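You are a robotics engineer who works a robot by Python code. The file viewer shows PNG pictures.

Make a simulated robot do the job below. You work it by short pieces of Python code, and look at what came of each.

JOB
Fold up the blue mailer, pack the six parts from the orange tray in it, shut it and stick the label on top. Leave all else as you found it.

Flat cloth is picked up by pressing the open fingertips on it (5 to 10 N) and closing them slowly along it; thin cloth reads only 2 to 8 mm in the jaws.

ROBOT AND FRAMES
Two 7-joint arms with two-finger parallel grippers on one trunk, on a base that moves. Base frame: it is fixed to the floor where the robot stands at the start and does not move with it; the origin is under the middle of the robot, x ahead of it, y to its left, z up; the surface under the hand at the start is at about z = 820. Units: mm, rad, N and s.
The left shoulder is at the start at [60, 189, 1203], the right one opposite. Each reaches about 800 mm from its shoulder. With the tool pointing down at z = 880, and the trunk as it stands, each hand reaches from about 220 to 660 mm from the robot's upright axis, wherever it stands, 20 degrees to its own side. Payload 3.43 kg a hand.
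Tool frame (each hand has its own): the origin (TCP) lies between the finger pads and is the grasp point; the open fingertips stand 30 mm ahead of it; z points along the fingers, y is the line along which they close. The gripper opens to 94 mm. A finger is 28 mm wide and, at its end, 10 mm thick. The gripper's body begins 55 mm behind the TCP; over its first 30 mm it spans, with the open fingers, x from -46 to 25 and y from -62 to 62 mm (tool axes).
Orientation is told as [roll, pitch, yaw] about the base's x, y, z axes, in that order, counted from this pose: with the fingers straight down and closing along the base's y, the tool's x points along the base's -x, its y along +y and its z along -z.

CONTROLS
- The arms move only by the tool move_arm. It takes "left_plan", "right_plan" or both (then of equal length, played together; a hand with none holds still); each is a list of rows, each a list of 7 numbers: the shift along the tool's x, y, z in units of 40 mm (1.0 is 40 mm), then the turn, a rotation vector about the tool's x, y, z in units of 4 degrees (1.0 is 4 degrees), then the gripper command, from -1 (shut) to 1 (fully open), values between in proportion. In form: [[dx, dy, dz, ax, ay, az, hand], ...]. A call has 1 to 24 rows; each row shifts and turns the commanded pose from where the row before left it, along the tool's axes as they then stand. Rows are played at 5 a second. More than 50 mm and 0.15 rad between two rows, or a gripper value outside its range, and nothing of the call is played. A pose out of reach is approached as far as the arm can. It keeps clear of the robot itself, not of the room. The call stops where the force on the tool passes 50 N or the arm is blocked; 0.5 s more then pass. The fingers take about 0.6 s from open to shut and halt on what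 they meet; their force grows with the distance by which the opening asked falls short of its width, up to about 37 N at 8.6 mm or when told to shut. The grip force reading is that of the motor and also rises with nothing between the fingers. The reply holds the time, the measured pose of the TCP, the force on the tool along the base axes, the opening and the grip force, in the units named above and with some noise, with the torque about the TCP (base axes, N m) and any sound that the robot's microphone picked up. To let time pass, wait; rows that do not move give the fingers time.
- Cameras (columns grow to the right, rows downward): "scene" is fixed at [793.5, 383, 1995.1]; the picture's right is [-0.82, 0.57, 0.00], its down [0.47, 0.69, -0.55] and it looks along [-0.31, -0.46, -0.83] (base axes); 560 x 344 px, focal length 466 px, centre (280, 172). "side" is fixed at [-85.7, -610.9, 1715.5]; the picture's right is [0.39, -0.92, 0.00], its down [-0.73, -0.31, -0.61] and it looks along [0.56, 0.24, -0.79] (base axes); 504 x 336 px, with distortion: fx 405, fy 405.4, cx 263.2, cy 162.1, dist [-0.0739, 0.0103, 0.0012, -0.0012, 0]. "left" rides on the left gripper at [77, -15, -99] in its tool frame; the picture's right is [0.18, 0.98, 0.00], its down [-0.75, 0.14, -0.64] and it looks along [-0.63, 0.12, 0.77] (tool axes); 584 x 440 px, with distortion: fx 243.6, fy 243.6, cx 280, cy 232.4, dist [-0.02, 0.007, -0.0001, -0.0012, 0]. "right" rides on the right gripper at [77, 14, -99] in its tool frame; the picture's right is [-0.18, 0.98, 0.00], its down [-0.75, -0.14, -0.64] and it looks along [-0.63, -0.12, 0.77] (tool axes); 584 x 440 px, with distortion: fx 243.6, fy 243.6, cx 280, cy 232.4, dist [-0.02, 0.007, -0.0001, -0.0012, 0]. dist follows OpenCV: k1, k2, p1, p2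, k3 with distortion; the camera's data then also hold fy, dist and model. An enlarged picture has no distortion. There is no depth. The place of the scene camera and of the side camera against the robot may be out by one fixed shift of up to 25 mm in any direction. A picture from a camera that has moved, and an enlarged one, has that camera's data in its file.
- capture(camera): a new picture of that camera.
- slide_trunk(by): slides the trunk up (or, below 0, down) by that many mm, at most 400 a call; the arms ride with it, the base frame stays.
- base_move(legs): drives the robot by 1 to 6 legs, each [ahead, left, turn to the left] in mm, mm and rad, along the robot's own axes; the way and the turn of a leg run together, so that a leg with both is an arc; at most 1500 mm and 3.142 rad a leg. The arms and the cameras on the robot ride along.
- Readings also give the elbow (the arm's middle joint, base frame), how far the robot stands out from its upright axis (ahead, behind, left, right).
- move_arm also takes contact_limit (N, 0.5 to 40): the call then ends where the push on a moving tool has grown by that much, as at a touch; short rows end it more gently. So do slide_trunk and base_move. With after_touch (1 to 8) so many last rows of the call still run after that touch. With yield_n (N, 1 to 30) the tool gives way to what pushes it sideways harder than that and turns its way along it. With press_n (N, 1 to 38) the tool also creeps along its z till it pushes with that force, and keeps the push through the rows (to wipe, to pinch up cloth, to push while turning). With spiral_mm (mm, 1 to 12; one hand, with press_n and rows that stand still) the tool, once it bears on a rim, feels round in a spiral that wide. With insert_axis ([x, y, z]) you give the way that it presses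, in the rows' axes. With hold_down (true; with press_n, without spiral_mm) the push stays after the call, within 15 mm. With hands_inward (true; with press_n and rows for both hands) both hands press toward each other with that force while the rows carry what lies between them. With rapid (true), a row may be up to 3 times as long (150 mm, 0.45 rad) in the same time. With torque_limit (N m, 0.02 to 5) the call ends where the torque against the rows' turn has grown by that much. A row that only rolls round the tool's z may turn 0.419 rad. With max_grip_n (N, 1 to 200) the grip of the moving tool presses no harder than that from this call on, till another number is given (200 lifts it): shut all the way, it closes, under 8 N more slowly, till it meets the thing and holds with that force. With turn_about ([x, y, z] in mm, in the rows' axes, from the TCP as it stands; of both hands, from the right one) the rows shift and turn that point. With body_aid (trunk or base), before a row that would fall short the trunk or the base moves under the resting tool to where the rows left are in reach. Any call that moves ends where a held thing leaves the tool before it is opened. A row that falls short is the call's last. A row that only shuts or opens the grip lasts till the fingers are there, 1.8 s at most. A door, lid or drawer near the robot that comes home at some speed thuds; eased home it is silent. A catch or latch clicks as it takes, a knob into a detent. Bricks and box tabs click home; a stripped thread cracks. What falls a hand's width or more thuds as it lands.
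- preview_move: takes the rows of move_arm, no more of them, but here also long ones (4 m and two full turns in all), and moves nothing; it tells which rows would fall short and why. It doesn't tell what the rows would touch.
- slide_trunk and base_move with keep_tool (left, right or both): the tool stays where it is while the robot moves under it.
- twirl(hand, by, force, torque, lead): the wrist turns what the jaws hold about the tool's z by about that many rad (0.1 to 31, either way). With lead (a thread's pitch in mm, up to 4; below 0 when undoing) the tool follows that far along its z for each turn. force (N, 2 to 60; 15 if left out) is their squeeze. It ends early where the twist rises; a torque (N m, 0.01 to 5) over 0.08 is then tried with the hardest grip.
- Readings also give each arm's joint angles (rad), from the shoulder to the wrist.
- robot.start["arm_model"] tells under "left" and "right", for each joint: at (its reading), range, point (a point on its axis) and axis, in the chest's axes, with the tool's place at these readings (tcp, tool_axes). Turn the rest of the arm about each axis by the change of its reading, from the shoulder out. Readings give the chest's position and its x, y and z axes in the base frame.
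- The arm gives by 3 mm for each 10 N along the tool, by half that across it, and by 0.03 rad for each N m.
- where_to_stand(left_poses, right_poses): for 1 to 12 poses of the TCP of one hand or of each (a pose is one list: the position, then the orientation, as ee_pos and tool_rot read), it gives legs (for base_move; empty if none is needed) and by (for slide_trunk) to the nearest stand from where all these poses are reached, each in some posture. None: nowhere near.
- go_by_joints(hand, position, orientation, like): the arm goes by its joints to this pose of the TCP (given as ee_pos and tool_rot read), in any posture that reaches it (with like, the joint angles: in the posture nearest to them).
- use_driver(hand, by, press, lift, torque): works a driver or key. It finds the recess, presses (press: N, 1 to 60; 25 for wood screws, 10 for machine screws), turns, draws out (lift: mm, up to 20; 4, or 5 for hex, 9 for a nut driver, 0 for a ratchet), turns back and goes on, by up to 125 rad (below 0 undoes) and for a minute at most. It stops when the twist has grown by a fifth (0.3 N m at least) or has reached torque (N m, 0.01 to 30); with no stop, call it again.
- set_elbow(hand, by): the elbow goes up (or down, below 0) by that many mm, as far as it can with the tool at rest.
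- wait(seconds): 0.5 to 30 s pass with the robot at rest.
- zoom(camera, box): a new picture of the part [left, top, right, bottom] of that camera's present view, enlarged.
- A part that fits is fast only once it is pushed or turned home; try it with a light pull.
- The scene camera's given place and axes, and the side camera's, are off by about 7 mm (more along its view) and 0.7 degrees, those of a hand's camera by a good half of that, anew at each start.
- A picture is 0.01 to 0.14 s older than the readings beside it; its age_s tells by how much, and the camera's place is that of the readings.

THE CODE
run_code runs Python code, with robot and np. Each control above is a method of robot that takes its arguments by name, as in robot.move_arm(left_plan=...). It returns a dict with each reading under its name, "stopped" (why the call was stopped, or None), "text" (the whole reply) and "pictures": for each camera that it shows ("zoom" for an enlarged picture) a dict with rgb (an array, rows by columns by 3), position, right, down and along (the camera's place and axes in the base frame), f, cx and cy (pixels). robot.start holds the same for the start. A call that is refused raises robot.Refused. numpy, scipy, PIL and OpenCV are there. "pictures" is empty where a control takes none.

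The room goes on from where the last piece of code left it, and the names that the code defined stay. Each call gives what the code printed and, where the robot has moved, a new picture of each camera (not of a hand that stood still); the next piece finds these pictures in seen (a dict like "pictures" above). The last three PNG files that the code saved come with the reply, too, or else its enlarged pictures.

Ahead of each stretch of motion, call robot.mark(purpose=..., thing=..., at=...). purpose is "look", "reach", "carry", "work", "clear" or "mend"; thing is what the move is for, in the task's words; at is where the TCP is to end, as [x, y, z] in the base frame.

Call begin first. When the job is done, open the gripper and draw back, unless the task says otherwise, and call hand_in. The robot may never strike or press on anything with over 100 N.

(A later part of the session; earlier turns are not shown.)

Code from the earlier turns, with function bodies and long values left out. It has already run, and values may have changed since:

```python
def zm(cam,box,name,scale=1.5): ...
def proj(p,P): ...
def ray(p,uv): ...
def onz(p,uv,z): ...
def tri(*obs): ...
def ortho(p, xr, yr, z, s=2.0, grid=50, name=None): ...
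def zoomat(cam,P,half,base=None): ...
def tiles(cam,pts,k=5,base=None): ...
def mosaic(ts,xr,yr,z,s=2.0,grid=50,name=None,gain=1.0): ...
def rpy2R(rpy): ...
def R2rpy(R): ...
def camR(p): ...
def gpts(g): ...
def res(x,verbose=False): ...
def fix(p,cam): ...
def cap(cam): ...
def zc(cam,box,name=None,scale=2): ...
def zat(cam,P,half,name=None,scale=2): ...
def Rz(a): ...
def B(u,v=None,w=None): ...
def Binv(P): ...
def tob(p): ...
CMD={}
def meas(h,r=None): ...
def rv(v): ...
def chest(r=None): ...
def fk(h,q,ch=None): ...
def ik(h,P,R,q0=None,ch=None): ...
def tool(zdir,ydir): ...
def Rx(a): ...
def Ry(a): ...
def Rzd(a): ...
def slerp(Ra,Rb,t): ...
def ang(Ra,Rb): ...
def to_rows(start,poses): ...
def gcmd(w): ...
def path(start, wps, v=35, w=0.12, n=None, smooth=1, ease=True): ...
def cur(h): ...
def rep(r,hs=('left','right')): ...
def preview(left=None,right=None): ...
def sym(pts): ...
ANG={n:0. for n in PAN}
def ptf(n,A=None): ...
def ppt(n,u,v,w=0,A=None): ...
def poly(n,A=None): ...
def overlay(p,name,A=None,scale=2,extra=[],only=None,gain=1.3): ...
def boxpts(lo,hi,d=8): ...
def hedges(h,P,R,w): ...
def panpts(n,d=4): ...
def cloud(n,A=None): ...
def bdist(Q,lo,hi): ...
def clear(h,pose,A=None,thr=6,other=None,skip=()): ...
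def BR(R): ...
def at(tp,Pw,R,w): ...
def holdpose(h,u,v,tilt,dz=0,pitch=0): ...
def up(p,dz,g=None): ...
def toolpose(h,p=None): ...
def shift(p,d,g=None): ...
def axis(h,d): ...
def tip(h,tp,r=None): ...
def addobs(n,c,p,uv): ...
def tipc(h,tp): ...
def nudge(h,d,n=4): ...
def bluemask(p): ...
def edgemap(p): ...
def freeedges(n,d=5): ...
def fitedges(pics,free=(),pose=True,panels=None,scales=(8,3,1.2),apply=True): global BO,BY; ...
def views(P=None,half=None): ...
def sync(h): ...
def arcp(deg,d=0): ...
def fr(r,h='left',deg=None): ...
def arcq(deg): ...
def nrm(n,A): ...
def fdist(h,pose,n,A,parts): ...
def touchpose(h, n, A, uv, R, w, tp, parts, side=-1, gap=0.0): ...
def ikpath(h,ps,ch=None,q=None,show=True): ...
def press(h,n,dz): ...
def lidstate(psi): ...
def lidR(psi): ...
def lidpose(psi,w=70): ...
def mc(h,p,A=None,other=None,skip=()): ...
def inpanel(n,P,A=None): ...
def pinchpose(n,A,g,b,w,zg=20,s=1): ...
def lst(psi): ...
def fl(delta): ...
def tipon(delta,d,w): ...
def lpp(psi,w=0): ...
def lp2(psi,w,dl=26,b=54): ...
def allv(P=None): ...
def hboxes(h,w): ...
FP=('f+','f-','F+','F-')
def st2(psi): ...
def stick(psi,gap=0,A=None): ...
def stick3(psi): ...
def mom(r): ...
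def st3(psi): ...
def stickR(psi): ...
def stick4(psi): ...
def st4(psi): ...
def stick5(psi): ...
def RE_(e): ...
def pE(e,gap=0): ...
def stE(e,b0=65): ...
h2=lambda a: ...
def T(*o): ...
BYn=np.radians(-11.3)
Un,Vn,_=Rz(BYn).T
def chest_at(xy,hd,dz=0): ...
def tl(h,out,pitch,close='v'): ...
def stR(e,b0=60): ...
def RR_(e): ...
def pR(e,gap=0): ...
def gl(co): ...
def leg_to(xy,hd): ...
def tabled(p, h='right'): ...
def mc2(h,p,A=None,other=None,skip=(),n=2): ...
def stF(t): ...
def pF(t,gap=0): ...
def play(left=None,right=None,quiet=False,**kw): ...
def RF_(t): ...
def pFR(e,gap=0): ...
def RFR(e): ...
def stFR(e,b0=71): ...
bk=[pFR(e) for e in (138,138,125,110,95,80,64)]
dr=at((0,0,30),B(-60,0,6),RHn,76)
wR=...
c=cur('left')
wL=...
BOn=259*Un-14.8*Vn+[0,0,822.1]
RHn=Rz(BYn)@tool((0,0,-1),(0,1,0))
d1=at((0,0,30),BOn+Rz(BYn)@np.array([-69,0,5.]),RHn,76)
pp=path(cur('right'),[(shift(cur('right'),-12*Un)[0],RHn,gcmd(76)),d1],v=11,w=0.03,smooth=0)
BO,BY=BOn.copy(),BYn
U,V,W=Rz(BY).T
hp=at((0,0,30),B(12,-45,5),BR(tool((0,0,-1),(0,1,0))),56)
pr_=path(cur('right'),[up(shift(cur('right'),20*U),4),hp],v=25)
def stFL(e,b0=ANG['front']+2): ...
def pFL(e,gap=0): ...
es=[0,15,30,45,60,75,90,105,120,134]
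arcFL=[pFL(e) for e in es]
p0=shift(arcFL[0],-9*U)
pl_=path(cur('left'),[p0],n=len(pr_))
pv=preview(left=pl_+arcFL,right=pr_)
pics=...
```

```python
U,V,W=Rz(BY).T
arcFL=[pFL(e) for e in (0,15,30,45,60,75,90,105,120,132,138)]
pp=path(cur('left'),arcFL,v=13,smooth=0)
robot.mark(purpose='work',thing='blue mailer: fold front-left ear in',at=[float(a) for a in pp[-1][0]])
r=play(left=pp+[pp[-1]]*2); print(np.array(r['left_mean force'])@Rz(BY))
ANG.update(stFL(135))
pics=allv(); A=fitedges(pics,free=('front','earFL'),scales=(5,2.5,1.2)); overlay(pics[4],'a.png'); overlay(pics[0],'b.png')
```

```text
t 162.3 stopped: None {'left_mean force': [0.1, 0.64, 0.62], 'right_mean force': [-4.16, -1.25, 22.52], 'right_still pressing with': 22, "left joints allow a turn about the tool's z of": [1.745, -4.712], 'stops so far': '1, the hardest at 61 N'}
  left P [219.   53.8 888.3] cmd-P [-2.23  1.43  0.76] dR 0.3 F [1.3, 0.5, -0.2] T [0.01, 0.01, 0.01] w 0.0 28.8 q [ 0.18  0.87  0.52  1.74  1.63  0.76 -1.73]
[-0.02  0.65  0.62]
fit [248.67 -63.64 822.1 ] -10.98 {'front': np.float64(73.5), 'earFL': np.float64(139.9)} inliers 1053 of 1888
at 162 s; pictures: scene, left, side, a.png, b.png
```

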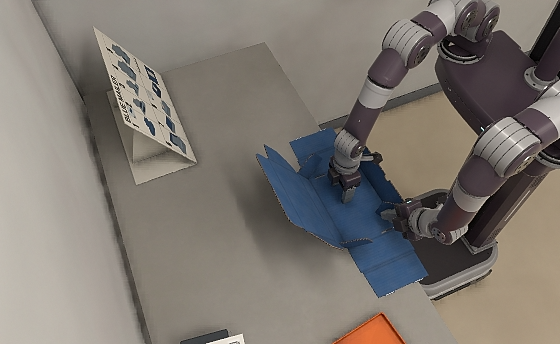

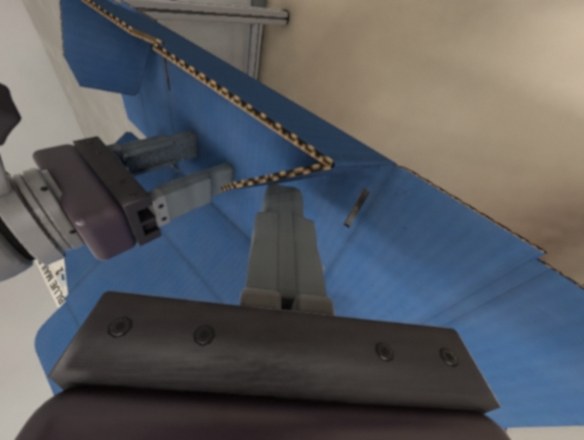

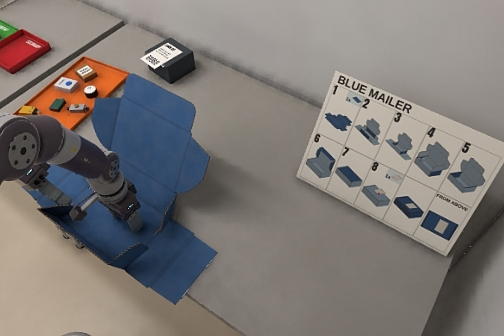

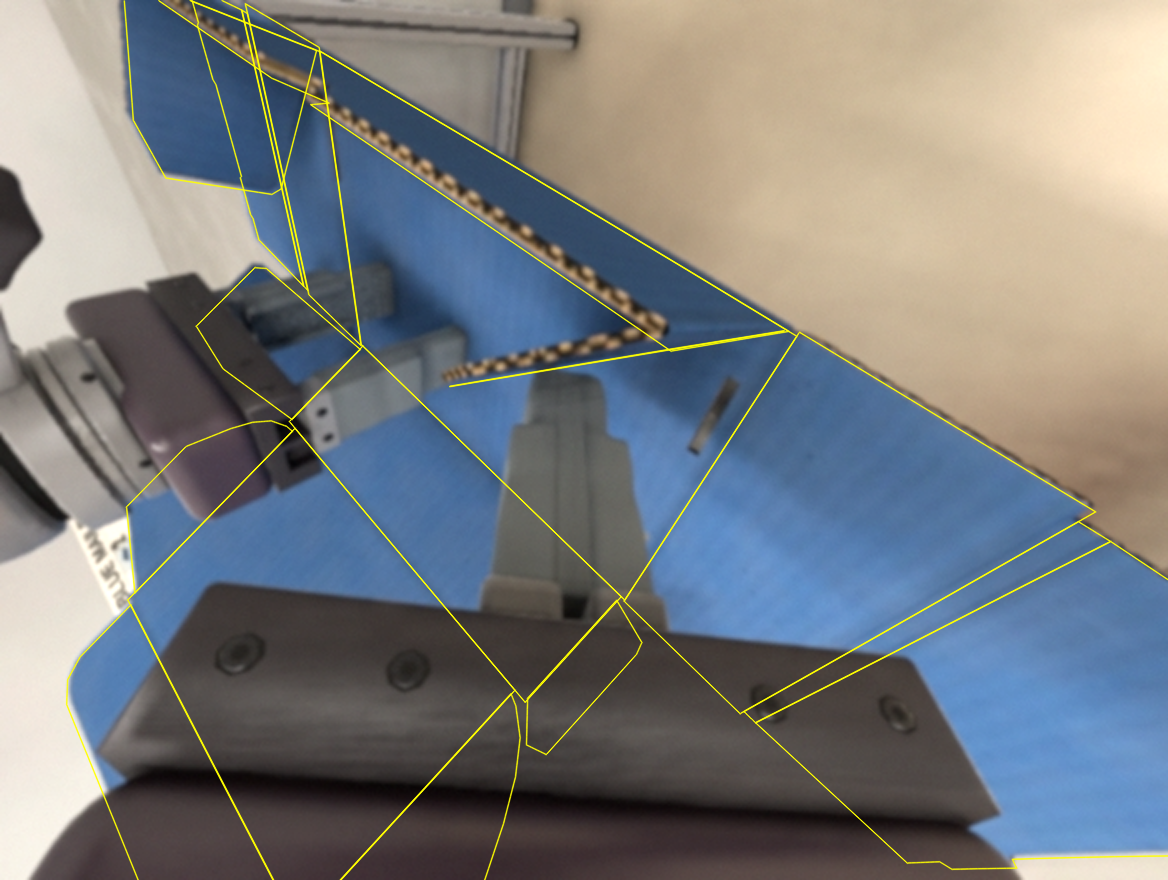

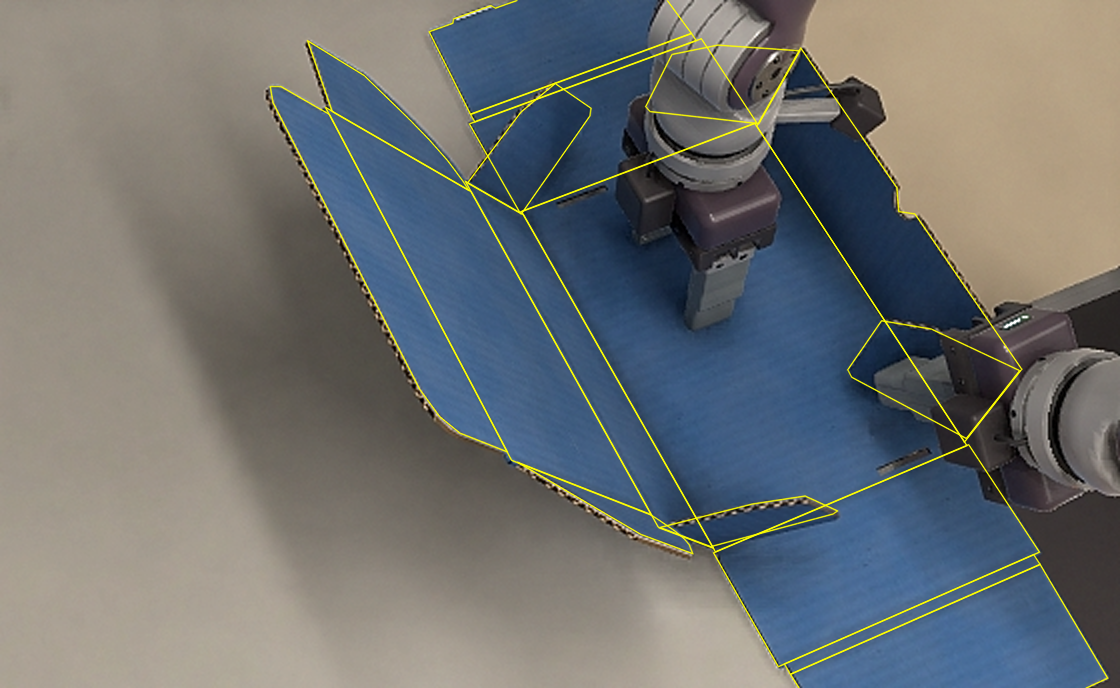

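```python
ANG.update(front=68,earFL=70)
def stS(s,a,r):
    A=dict(ANG); S='L' if s>0 else 'R'; b=11*max(0,r-76)/74*min(1,a/20); A['out'+S]=a; A['spine'+S]=b; A['in'+S]=b
    for e in ('earF','earB'): A[e+S]=max(A[e+S],a+6 if a>60 else 0)
    return A
def pS(s,a,r,u,Rt,w=1):
    S='L' if s>0 else 'R'; h='left' if s>0 else 'right'; A=stS(s,a,r)
    return touchpose(h,('in' if r>78 else 'out')+S,A,(u,s*(124.8+r)),Rt,w,(0,0,30),FP)
RSL=BR(tool((0.20,-0.67,-0.71),(0,0.73,-0.68)))
sq=[(0,136,-67),(10,134,-67),(20,132,-64),(32,127,-58),(45,116,-50),(58,100,-42),(70,86,-35),(82,70,-28),(95,63,-22),(106,61,-20)]
arcS=[pS(1,a,r_,u_,RSL) for a,r_,u_ in sq]
for (a,r_,u_),p in zip(sq,arcS): print(a,Binv(p[0]+p[1]@[0,0,30]).round(0),mc2('left',p,stS(1,a,r_),n=5),clear('left',p,None,0,cur('right'))['hands'])
bk=[pFL(e) for e in (125,110,95,80,64)]
p0=shift(arcS[0],9*V-2*W)
tr=path(bk[-1],[at((0,0,30),B(-66,215,36),RSL,1),at((0,0,30),B(-70,296,20),RSL,1),p0],v=28)
print([mc2('left',p,n=1) for p in tr]); ikpath('left',[p0]+arcS[::3])
pv=preview(left=bk+tr+arcS)
```

```text
0 [-67. 261. -40.] F-/inL 1 table 12 f-/inL 13 F+/inL 15 f+/inL 20 268.0
10 [-67. 263.   5.] F-/inL 1 f-/inL 6 table 12 F+/inL 16 f+/inL 16 265.0
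20 [-64. 250.  46.] f-/inL 1 F-/inL 2 f+/inL 12 F+/inL 12 table 44 246.0
32 [-58. 236.  66.] F-/inL 1 f-/inL 6 f+/inL 17 F+/inL 17 table 62 229.0
45 [-50. 210.  80.] F-/inL 1 f-/inL 1 f+/inL 12 F+/inL 16 table 75 202.0
58 [-42. 185.  81.] f-/inL 1 F-/inL 3 f+/inL 10 F+/inL 18 f-/spineL 20 175.0
70 [-35. 164.  77.] f-/inL 1 F-/inL 7 f-/spineL 8 f+/inL 10 f+/spineL 11 155.0
82 [-28. 145.  67.] f-/spineL 1 f-/outL 1 f-/inL 4 f+/outL 10 F-/inL 11 136.0
95 [-22. 128.  63.] f-/outL 1 f-/spineL 3 f+/outL 7 f-/inL 8 f-/earFL 10 119.0
106 [-20. 115.  60.] f-/outL 1 f-/spineL 4 f+/outL 6 f-/inL 10 f-/earFL 11 106.0
['f-/earFL 23', 'f+/outL 30', 'f+/inL 26', 'f+/inL 22', 'f+/inL 17', 'f+/inL 17', 'f-/inL 1', 'F-/inL 6', 'F-/inL 7']
   [-73. 290. -21.] [ 0.69  1.27  0.37  1.4   1.09  0.82 -1.65] 0.0
   [-73. 281. -19.] [ 0.67  1.25  0.38  1.42  1.12  0.81 -1.67] 0.0
   [-64. 256.  87.] [ 0.6   0.91  0.39  1.71  1.15  0.82 -1.6 ] 0.0
   [-41. 185.  98.] [ 0.39  0.84  0.43  1.76  1.37  0.79 -1.62] 0.0
   [-26. 136.  81.] [ 0.24  0.88  0.46  1.71  1.53  0.78 -1.65] 0.0
every row is in reach
at 162 s; pictures: scene, side
```

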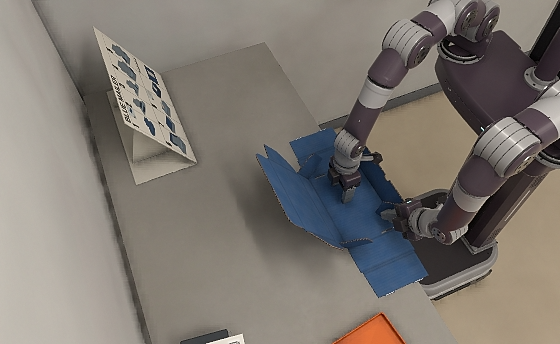

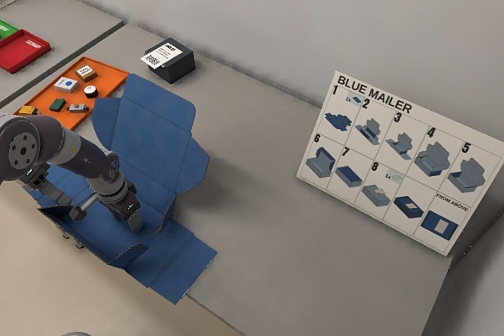

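```python
tr=path(bk[-1],[at((0,0,30),B(-66,215,36),RSL,1),at((0,0,30),B(-72,300,22),RSL,1),at((0,0,30),B(-72,298,-14),RSL,1),p0],v=28)
print([mc2('left',p,n=1) for p in tr])
robot.mark(purpose='reach',thing='blue mailer: left side flap',at=[float(a) for a in p0[0]])
r=play(left=bk+tr); sync('left')
pics=allv(); A=fitedges(pics,free=('front','earFL','back'),scales=(4,1.2)); overlay(pics[4],'a.png'); print(mc2('left',cur('left'),n=3))
```

```text
['f-/earFL 24', 'f+/spineL 29', 'f+/inL 26', 'f+/inL 22', 'f+/inL 18', 'table 19', 'f-/inL 9', 'F-/inL 11', 'F-/inL 7']
t 165.6 stopped: None {'right_still pressing with': 22, "left joints allow a turn about the tool's z of": [1.396, -4.712], 'stops so far': '1, the hardest at 61 N'}
  left P [233.6 233.6 799.9] cmd-P [-1.39  1.33  1.14] dR 0.3 F [-0.8, 0.0, -0.5] T [-0.02, 0.01, -0.03] w 0.0 28.7 q [ 0.69  1.25  0.41  1.36  1.08  0.83 -1.64]
fit [248.43 -63.66 822.1 ] -10.97 {'front': np.float64(68.3), 'earFL': np.float64(70.4), 'back': np.float64(56.2)} inliers 1069 of 1715
F-/inL 7 table 10 f-/inL 15
at 166 s; pictures: scene, left, side, a.png
```

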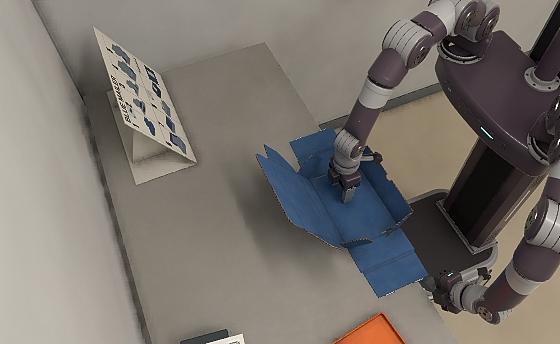

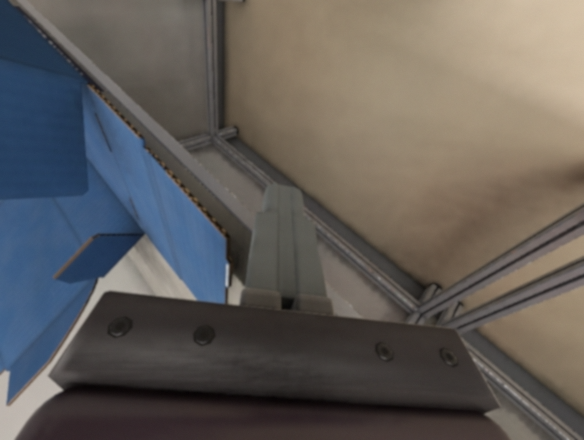

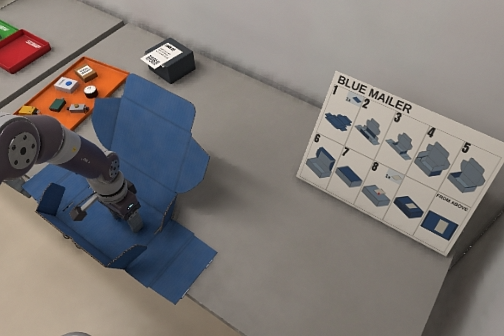

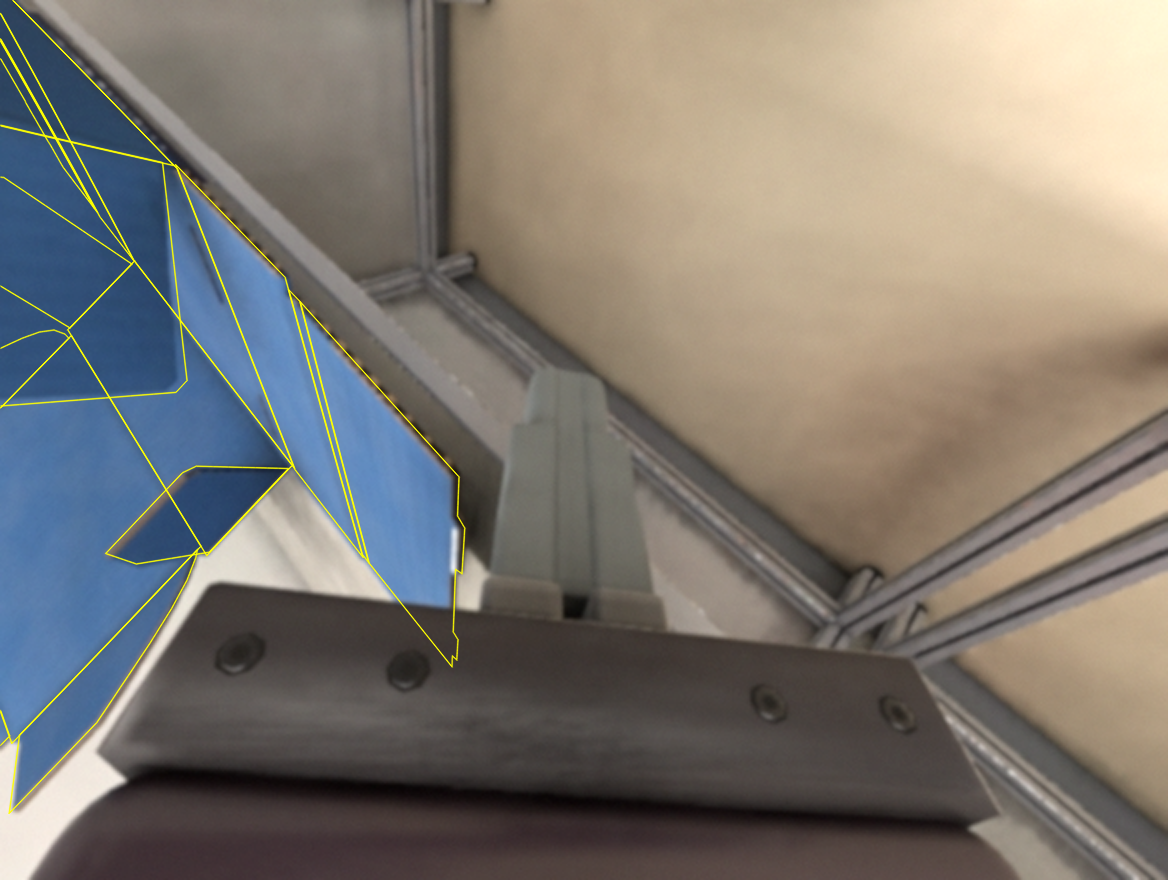

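```python
U,V,W=Rz(BY).T
arcS=[pS(1,a,r_,u_,RSL) for a,r_,u_ in sq]
pp=path(cur('left'),[shift(arcS[0],2*V+8*W)]+arcS[1:9],v=16,smooth=0); print(len(pp))
robot.mark(purpose='work',thing='blue mailer: raise left side wall',at=[float(a) for a in arcS[-1][0]])
r=play(left=pp+[pp[-1]]*2); print(np.array(r['left_mean force'])@Rz(BY))
ANG.update(stS(1,95,60))
pics=allv(); A=fitedges(pics,free=('outL','inL','front','back','earFL','earBL'),scales=(6,3,1.2)); overlay(pics[4],'a.png'); overlay(pics[0],'b.png'); overlay(pics[1],'c.png')
```

```text
16
t 169.3 stopped: None {'left_mean force': [-1.94, 2.9, 1.47], 'right_mean force': [-2.34, -2.13, 21.38], 'right_still pressing with': 22, "left joints allow a turn about the tool's z of": [1.92, -4.712], 'stops so far': '1, the hardest at 61 N'}
  left P [248.6  87.  905.9] cmd-P [0.59 0.48 0.37] dR 0.2 F [-1.6, 2.7, 1.7] T [0.02, 0.07, -0.09] w 0.0 28.6 q [ 0.28  0.83  0.54  1.66  1.47  0.78 -1.61]
[-2.46  2.48  1.47]
fit [249.34 -63.83 822.1 ] -11.37 {'outL': np.float64(96.3), 'inL': np.float64(-1.1), 'front': np.float64(66.7), 'back': np.float64(56.1), 'earFL': np.float64(101.3), 'earBL': np.float64(96.9)} inliers 975 of 2018
at 169 s; pictures: scene, left, side, a.png, b.png, c.png
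```

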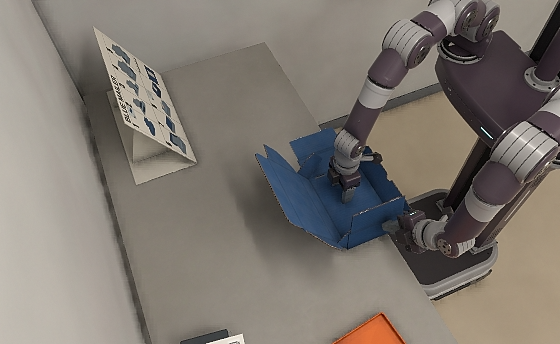

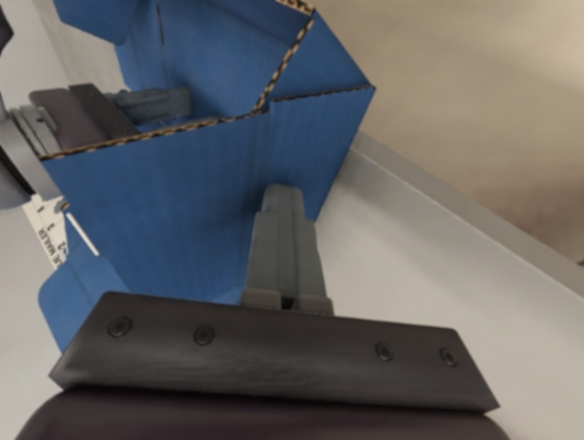

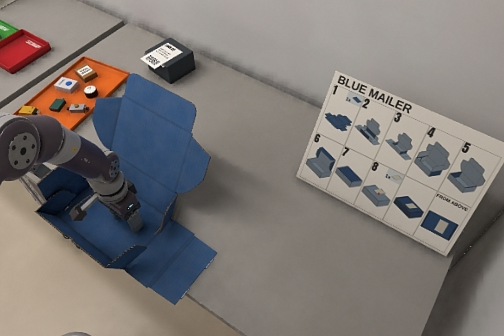

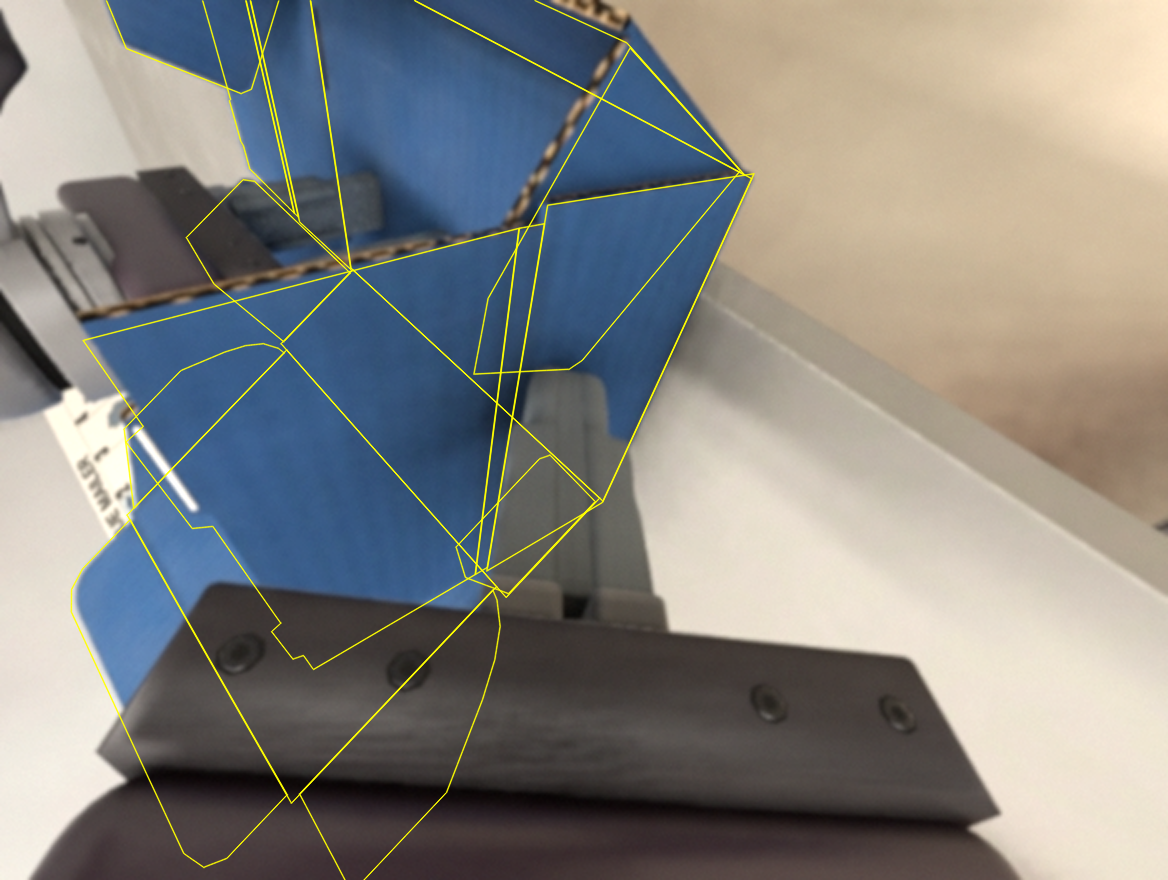

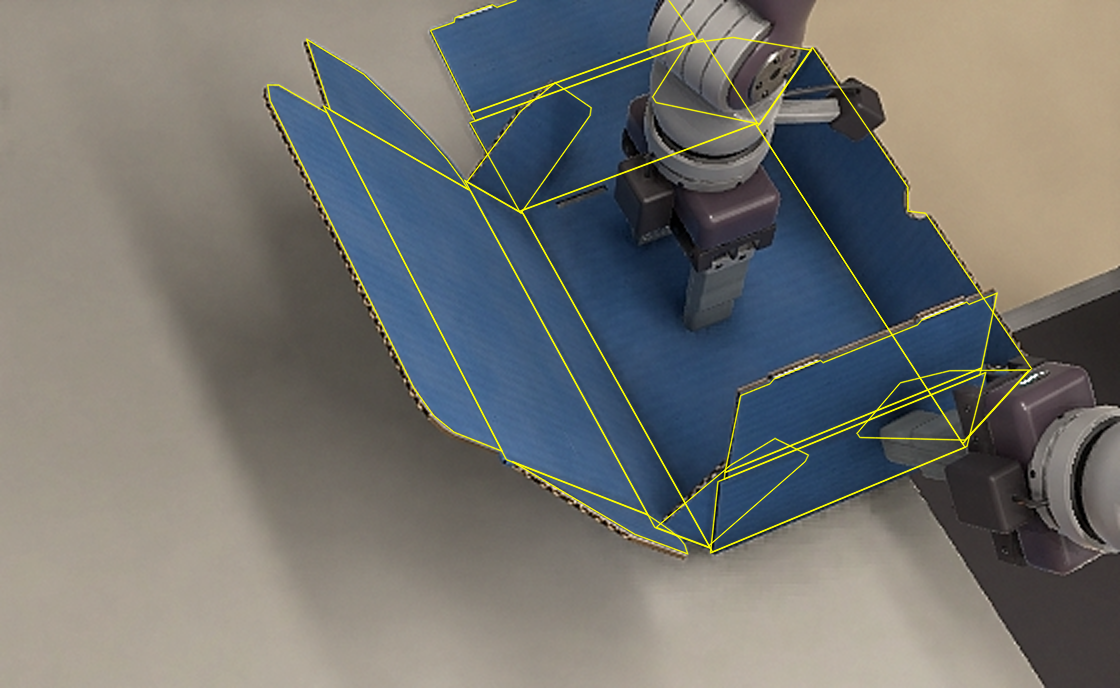

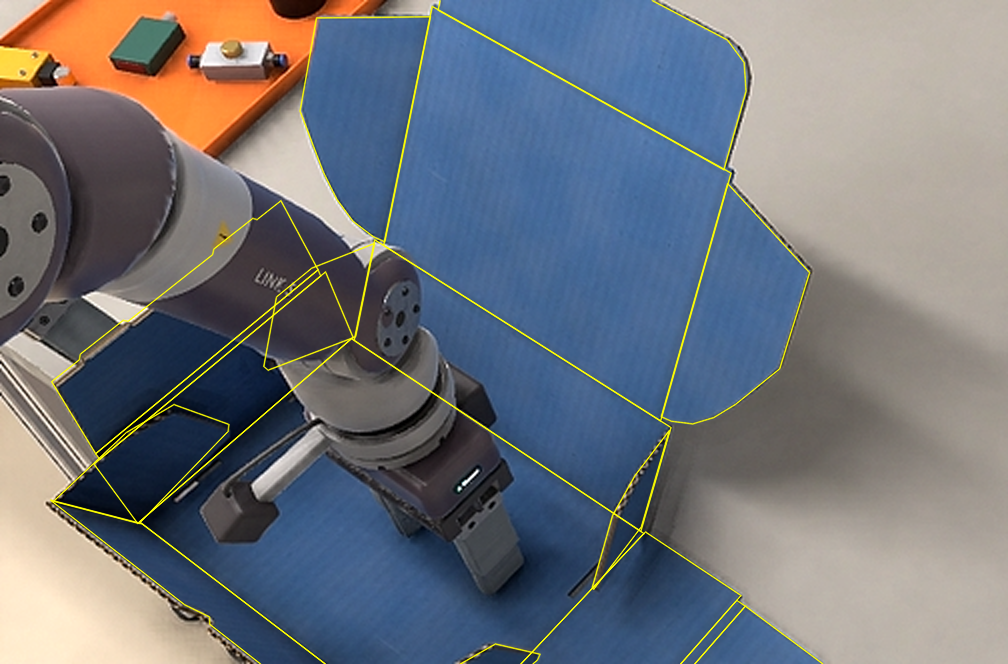

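```python
U,V,W=Rz(BY).T
ex=[pS(1,a,62,-20,RSL) for a in (102,108)]
r=play(left=ex+[ex[-1]]*2); print(np.array(r['left_mean force'])@Rz(BY))
ANG.update(stS(1,108,60))
pics=allv(); A=fitedges(pics,free=('outL','inL','front','back','earFL','earBL'),scales=(6,3,1.2)); overlay(pics[4],'a.png'); overlay(pics[0],'b.png')
```

```text
t 170.2 stopped: None {'left_mean force': [-4.04, 6.34, 0.41], 'right_mean force': [-1.64, -3.74, 21.67], 'right_still pressing with': 22, "left joints allow a turn about the tool's z of": [1.92, -4.712], 'stops so far': '1, the hardest at 61 N'}
  left P [249.5  72.5 902.1] cmd-P [ 0.28 -1.51  1.69] dR 0.4 F [-3.0, 5.1, 1.0] T [0.11, 0.04, -0.15] w 0.0 28.8 q [ 0.23  0.83  0.55  1.65  1.51  0.77 -1.61]
[-5.21  5.42  0.41]
fit [249.53 -64.65 822.1 ] -11.48 {'outL': np.float64(106.4), 'inL': np.float64(6.6), 'front': np.float64(61.1), 'back': np.float64(56.7), 'earFL': np.float64(106.2), 'earBL': np.float64(110.9)} inliers 696 of 2000
at 171 s; pictures: scene, left, side, a.png, b.png
```

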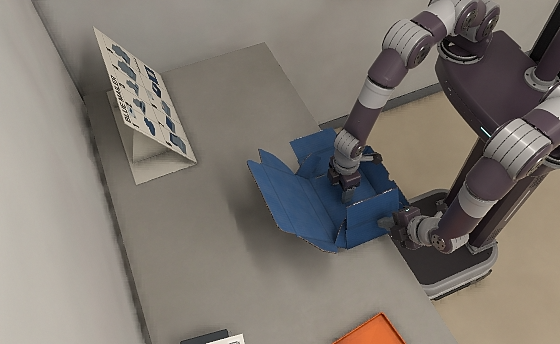

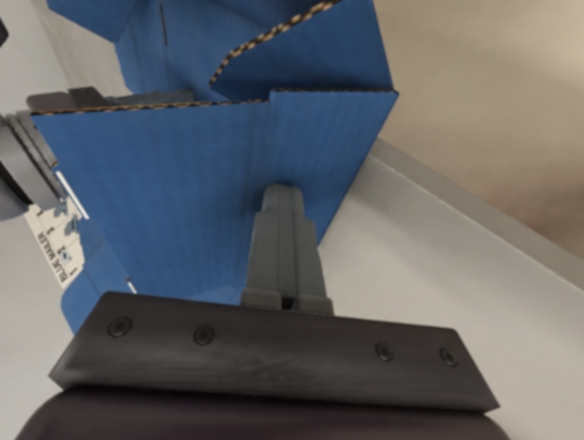

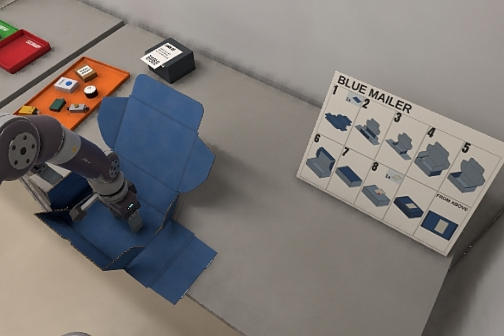

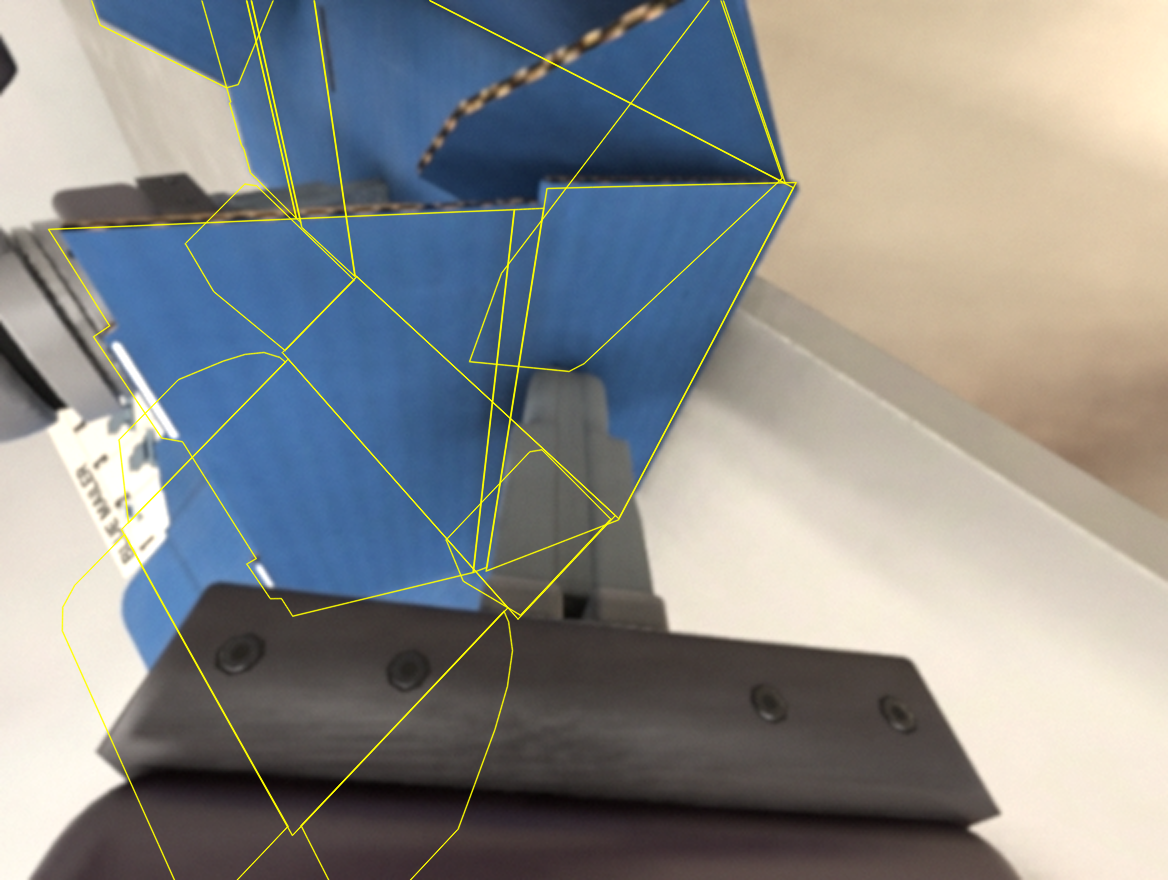

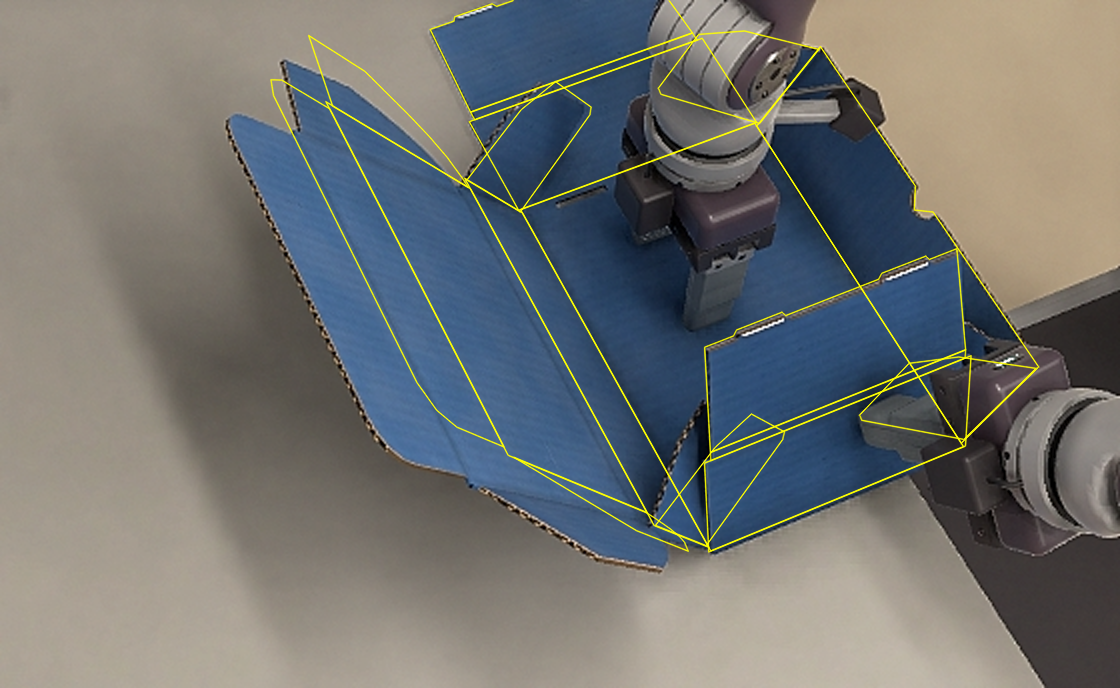

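```python
U,V,W=Rz(BY).T
bk=[pS(1,a,62,-22,RSL) for a in (100,90,78,66,55,45)]
robot.mark(purpose='clear',thing='blue mailer: left side wall',at=[float(a) for a in bk[-1][0]])
r=play(left=bk+[bk[-1]])
ANG.update(outL=52,spineL=0,inL=0,earFL=70,earBL=70,front=65,back=54)
pics=allv(); A=fitedges(pics,free=('outL','inL','front','back','earFL','earBL'),scales=(6,3,1.2)); overlay(pics[4],'a.png'); overlay(pics[0],'b.png')
```

```text
t 172.5 stopped: None {'right_still pressing with': 22, "left joints allow a turn about the tool's z of": [1.92, -4.538], 'stops so far': '1, the hardest at 61 N'}
  left P [263.7 132.9 876.3] cmd-P [-2.6   1.15  1.99] dR 0.1 F [0.7, 0.1, -0.2] T [-0.02, -0.03, -0.05] w 0.0 28.7 q [ 0.4   0.95  0.5   1.54  1.33  0.8  -1.58]
fit [249.71 -63.83 822.1 ] -11.5 {'outL': np.float64(61.6), 'inL': np.float64(2.3), 'front': np.float64(60.4), 'back': np.float64(49.9), 'earFL': np.float64(73.2), 'earBL': np.float64(71.7)} inliers 1072 of 1967
at 172 s; pictures: scene, left, side, a.png, b.png
```

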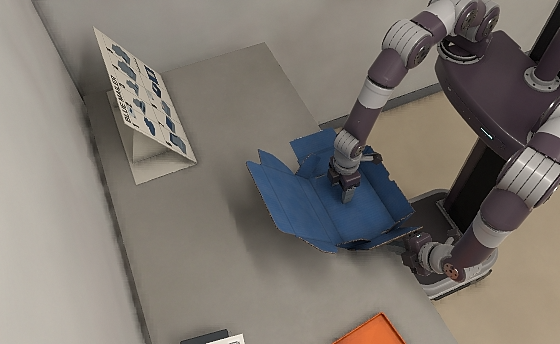

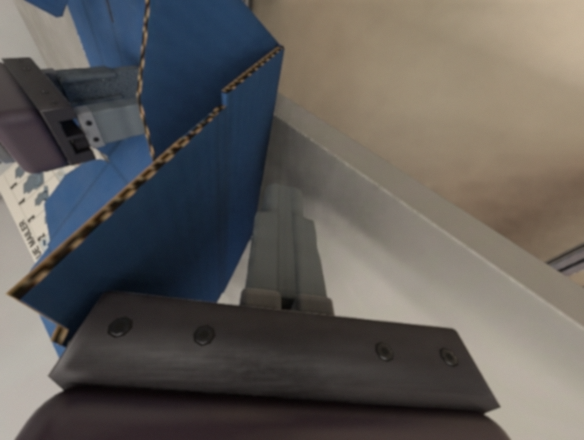

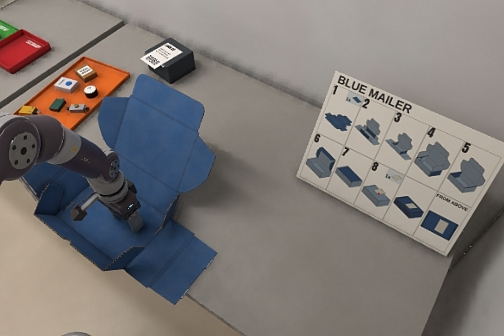

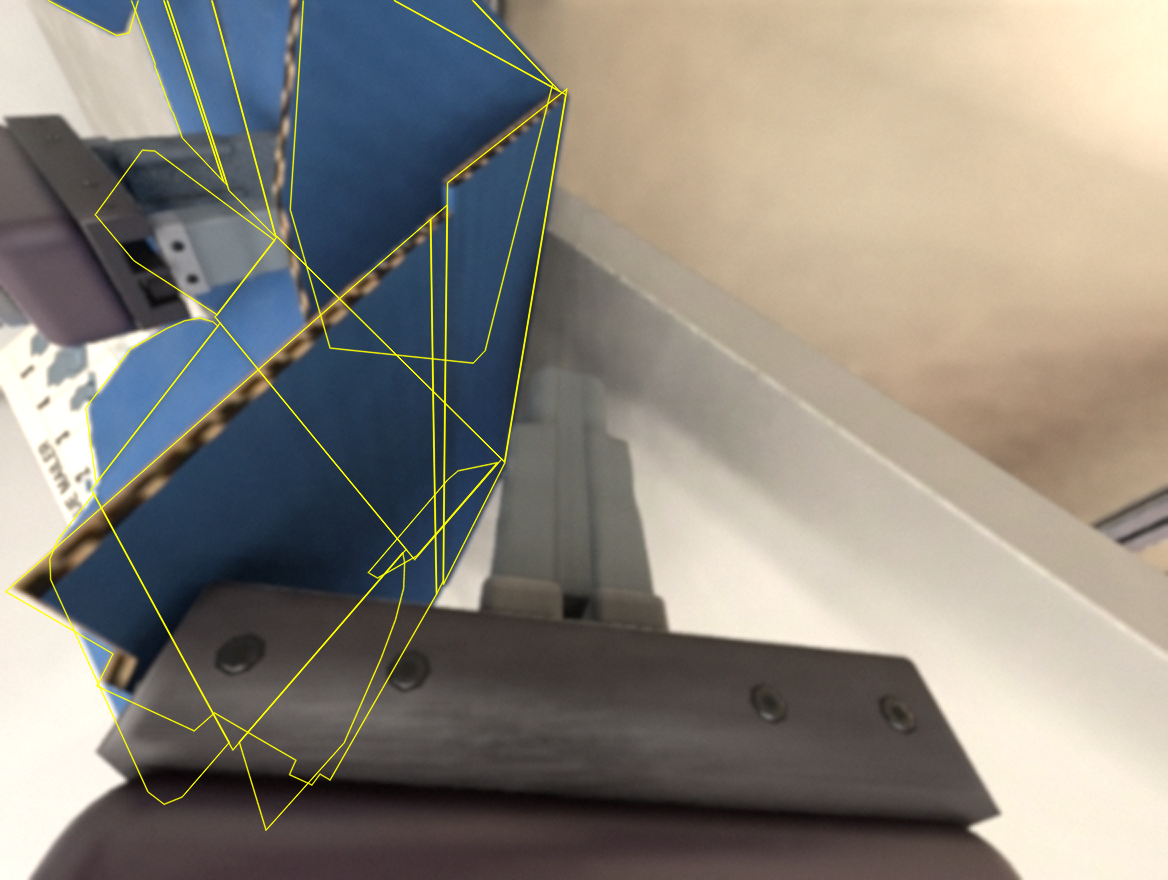

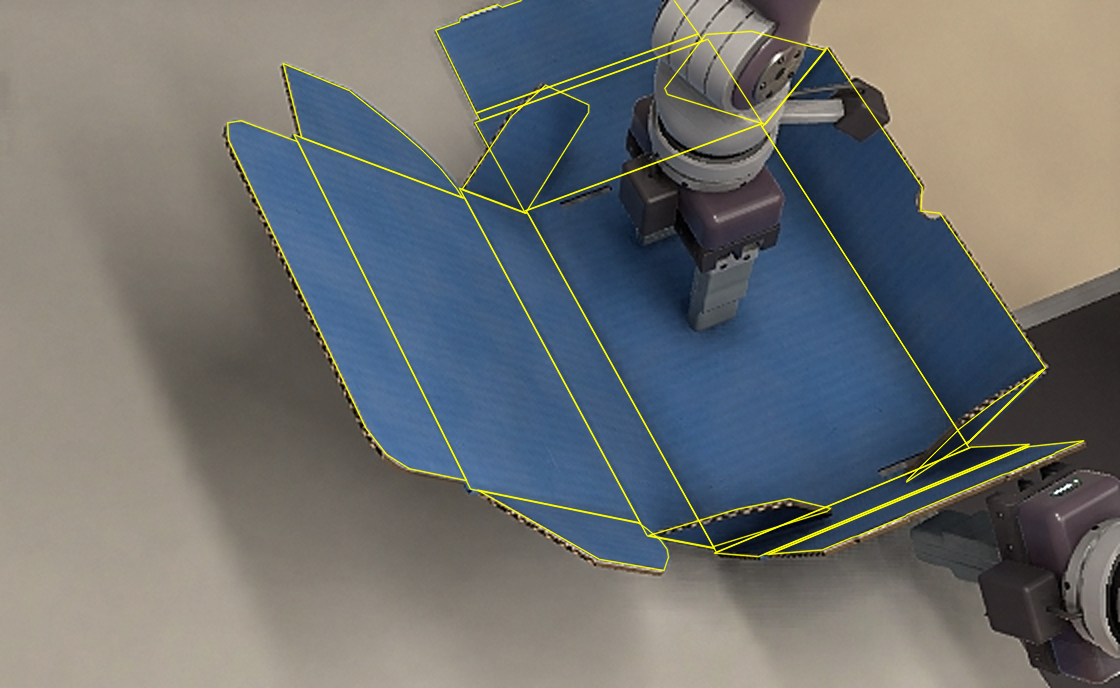

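```python
U,V,W=Rz(BY).T
ANG.update(outL=55,inL=0)
sync('left'); sync('right'); cl=cur('left'); cr=cur('right')
RH=BR(tool((0,0,-1),(0,1,0)))
hpL=at((0,0,30),B(12,45,5),RH,56)
wL=[shift(cl,26*V+2*W-12*U),at((0,0,30),B(-112,212,62),RSL,1),at((0,0,30),B(-130,180,118),slerp(RSL,RH,0.4),15),at((0,0,30),B(-60,75,118),slerp(RSL,RH,0.9),45),at((0,0,30),B(0,47,70),RH,56),hpL]
pl_=path(cl,wL,v=32,w=0.13)
RSR=BR(tool((0.20,0.67,-0.71),(0,0.73,0.68)))
sqR=[(0,136,-67),(10,134,-67),(20,132,-64),(32,127,-58),(45,116,-50),(58,100,-42),(70,86,-35),(82,70,-28),(92,63,-22),(101,62,-20)]
arcSR=[pS(-1,a,r_,u_,RSR) for a,r_,u_ in sqR]
p0=shift(arcSR[0],-9*V-2*W)
wR=[up(cr,80),at((0,0,30),B(0,-95,122),slerp(RH,RSR,0.2),30),at((0,0,30),B(-35,-190,112),slerp(RH,RSR,0.7),5),at((0,0,30),B(-72,-300,35),RSR,1),at((0,0,30),B(-72,-298,-14),RSR,1),p0]
pr_=path(cr,wR,v=32,w=0.13); n=max(len(pl_),len(pr_))
pl_=path(cl,wL,v=32,w=0.13,n=n); pr_=path(cr,wR,v=32,w=0.13,n=n)
for i,(a,b) in enumerate(zip(pl_,pr_)): print(i,'L',mc2('left',a,n=2,skip=('floor',)),'| R',mc2('right',up(b,-7),n=1),mc2('right',b,n=1),'| hands',clear('left',a,None,0,b)['hands'])
pv=preview(left=pl_,right=pr_); ikpath('right',[p0]+arcSR[::3])
```

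```text
0 L body/inL -3 F-/inL 19 | R f-/floor 14 f-/floor 21 | hands 185.0
1 L body/inL 12 F-/inL 26 | R table 42 table 49 | hands 201.0
2 L F-/inL 27 body/inL 28 | R table 70 table 77 | hands 221.0
3 L f-/inL 24 F-/inL 25 | R table 90 table 97 | hands 250.0
4 L f-/inL 24 F-/inL 29 | R table 103 table 110 | hands 272.0
5 L table 114 | R table 107 table 114 | hands 285.0
6 L table 127 | R f-/earFR 26 table 111 | hands 292.0
7 L table 126 | R f+/earFR 28 table 108 | hands 292.0
8 L table 120 | R table 95 table 102 | hands 290.0
9 L table 117 | R table 82 table 89 | hands 287.0
10 L table 114 | R table 66 table 73 | hands 287.0
11 L table 107 | R table 51 table 58 | hands 293.0
12 L table 92 | R table 35 table 42 | hands 303.0
13 L table 74 | R table 18 table 23 | hands 308.0
14 L table 50 | R f+/inR 10 f+/inR 10 | hands 304.0
15 L table 25 | R F+/inR 12 f+/inR 11 | hands 292.0
16 L table 7 | R table 3 F+/inR 7 | hands 278.0
every row is in reach
   [ -73. -290.  -21.] [ 0.69  1.07  0.85  0.96  0.97  0.9  -1.48] 0.0
   [ -73. -281.  -19.] [ 0.67  1.05  0.87  0.98  1.    0.89 -1.49] 0.0
   [ -64. -256.   87.] [ 0.6   0.65  0.92  1.29  1.02  0.9  -1.42] 0.0
   [ -41. -184.   99.] [ 0.39  0.56  0.97  1.34  1.21  0.84 -1.41] 0.0
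   [ -26. -142.   83.] [ 0.26  0.61  0.99  1.28  1.34  0.81 -1.41] 0.0
at 172 s; pictures: scene, side
```

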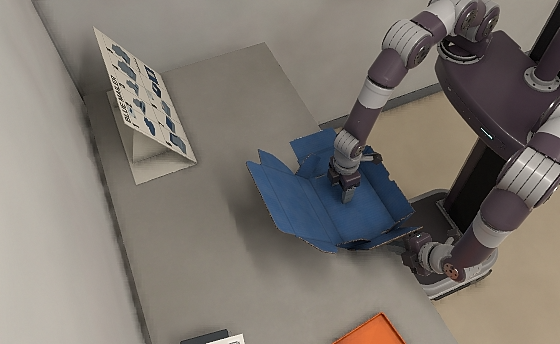

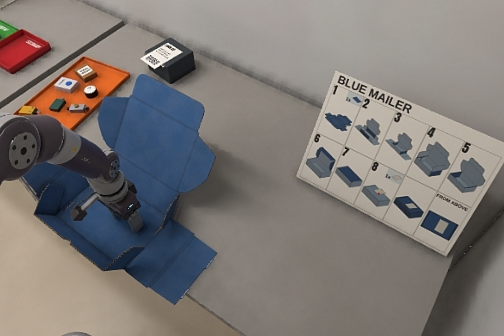

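```python
CMD['right']=(CMD['right'][0]-[0,0,6.5],CMD['right'][1]); cr=cur('right')
p0=shift(arcSR[0],-16*V+6*W); wR[-1]=p0
pl_=path(cl,wL,v=32,w=0.13,n=n); pr_=path(cr,wR,v=32,w=0.13,n=n)
robot.mark(purpose='reach',thing='blue mailer: floor and right side flap',at=[float(a) for a in p0[0]])
r=play(left=pl_,right=pr_); r=press('left',22,5); sync('right')
pics=allv(); A=fitedges(pics,free=('outL','front','back','earFL','earBL','earFR','earBR'),scales=(6,3,1.2)); overlay(pics[5],'a.png'); overlay(pics[0],'b.png'); print(mc2('right',cur('right'),n=3))
```

```text
t 177.0 stopped: None {"left joints allow a turn about the tool's z of": [3.316, -2.618], "right joints allow a turn about the tool's z of": [4.538, -1.571], 'stops so far': '1, the hardest at 61 N'}
  left P [269.  -21.2 856.9] cmd-P [ 1.43 -0.93  0.2 ] dR 0.2 F [0.4, 0.2, -0.6] T [0.01, -0.01, -0.02] w 55.2 0.0 q [-0.33  1.24 -0.13  1.67 -0.    0.37  0.33]
  right P [ 118.5 -340.   806. ] cmd-P [ 0.47 -0.3   3.04] dR 0.4 F [0.5, 0.0, -0.1] T [0.06, 0.01, -0.01] w 0.4 26.4 q [ 0.7   1.07  0.79  1.04  0.96  0.9  -1.49]
t 178.2 stopped: None {'left_still pressing with': 22, "left joints allow a turn about the tool's z of": [3.316, -2.618], 'stops so far': '1, the hardest at 61 N'}
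  left P [269.4 -20.  853.6] cmd-P [-0.53 -0.85 -4.  ] dR 0.3 F [-4.1, 3.0, 28.0] T [0.03, 0.14, -0.03] w 55.1 0.1 q [-0.33  1.26 -0.13  1.64  0.    0.37  0.33]
fit [249.81 -63.72 822.1 ] -11.56 {'outL': np.float64(52.7), 'front': np.float64(60.0), 'back': np.float64(49.9), 'earFL': np.float64(73.4), 'earBL': np.float64(72.1), 'earFR': np.float64(71.2), 'earBR': np.float64(69.4)} inliers 1107 of 1920
F+/inR 8 f+/inR 13 table 14
at 178 s; pictures: scene, right, left, side, a.png, b.png
```

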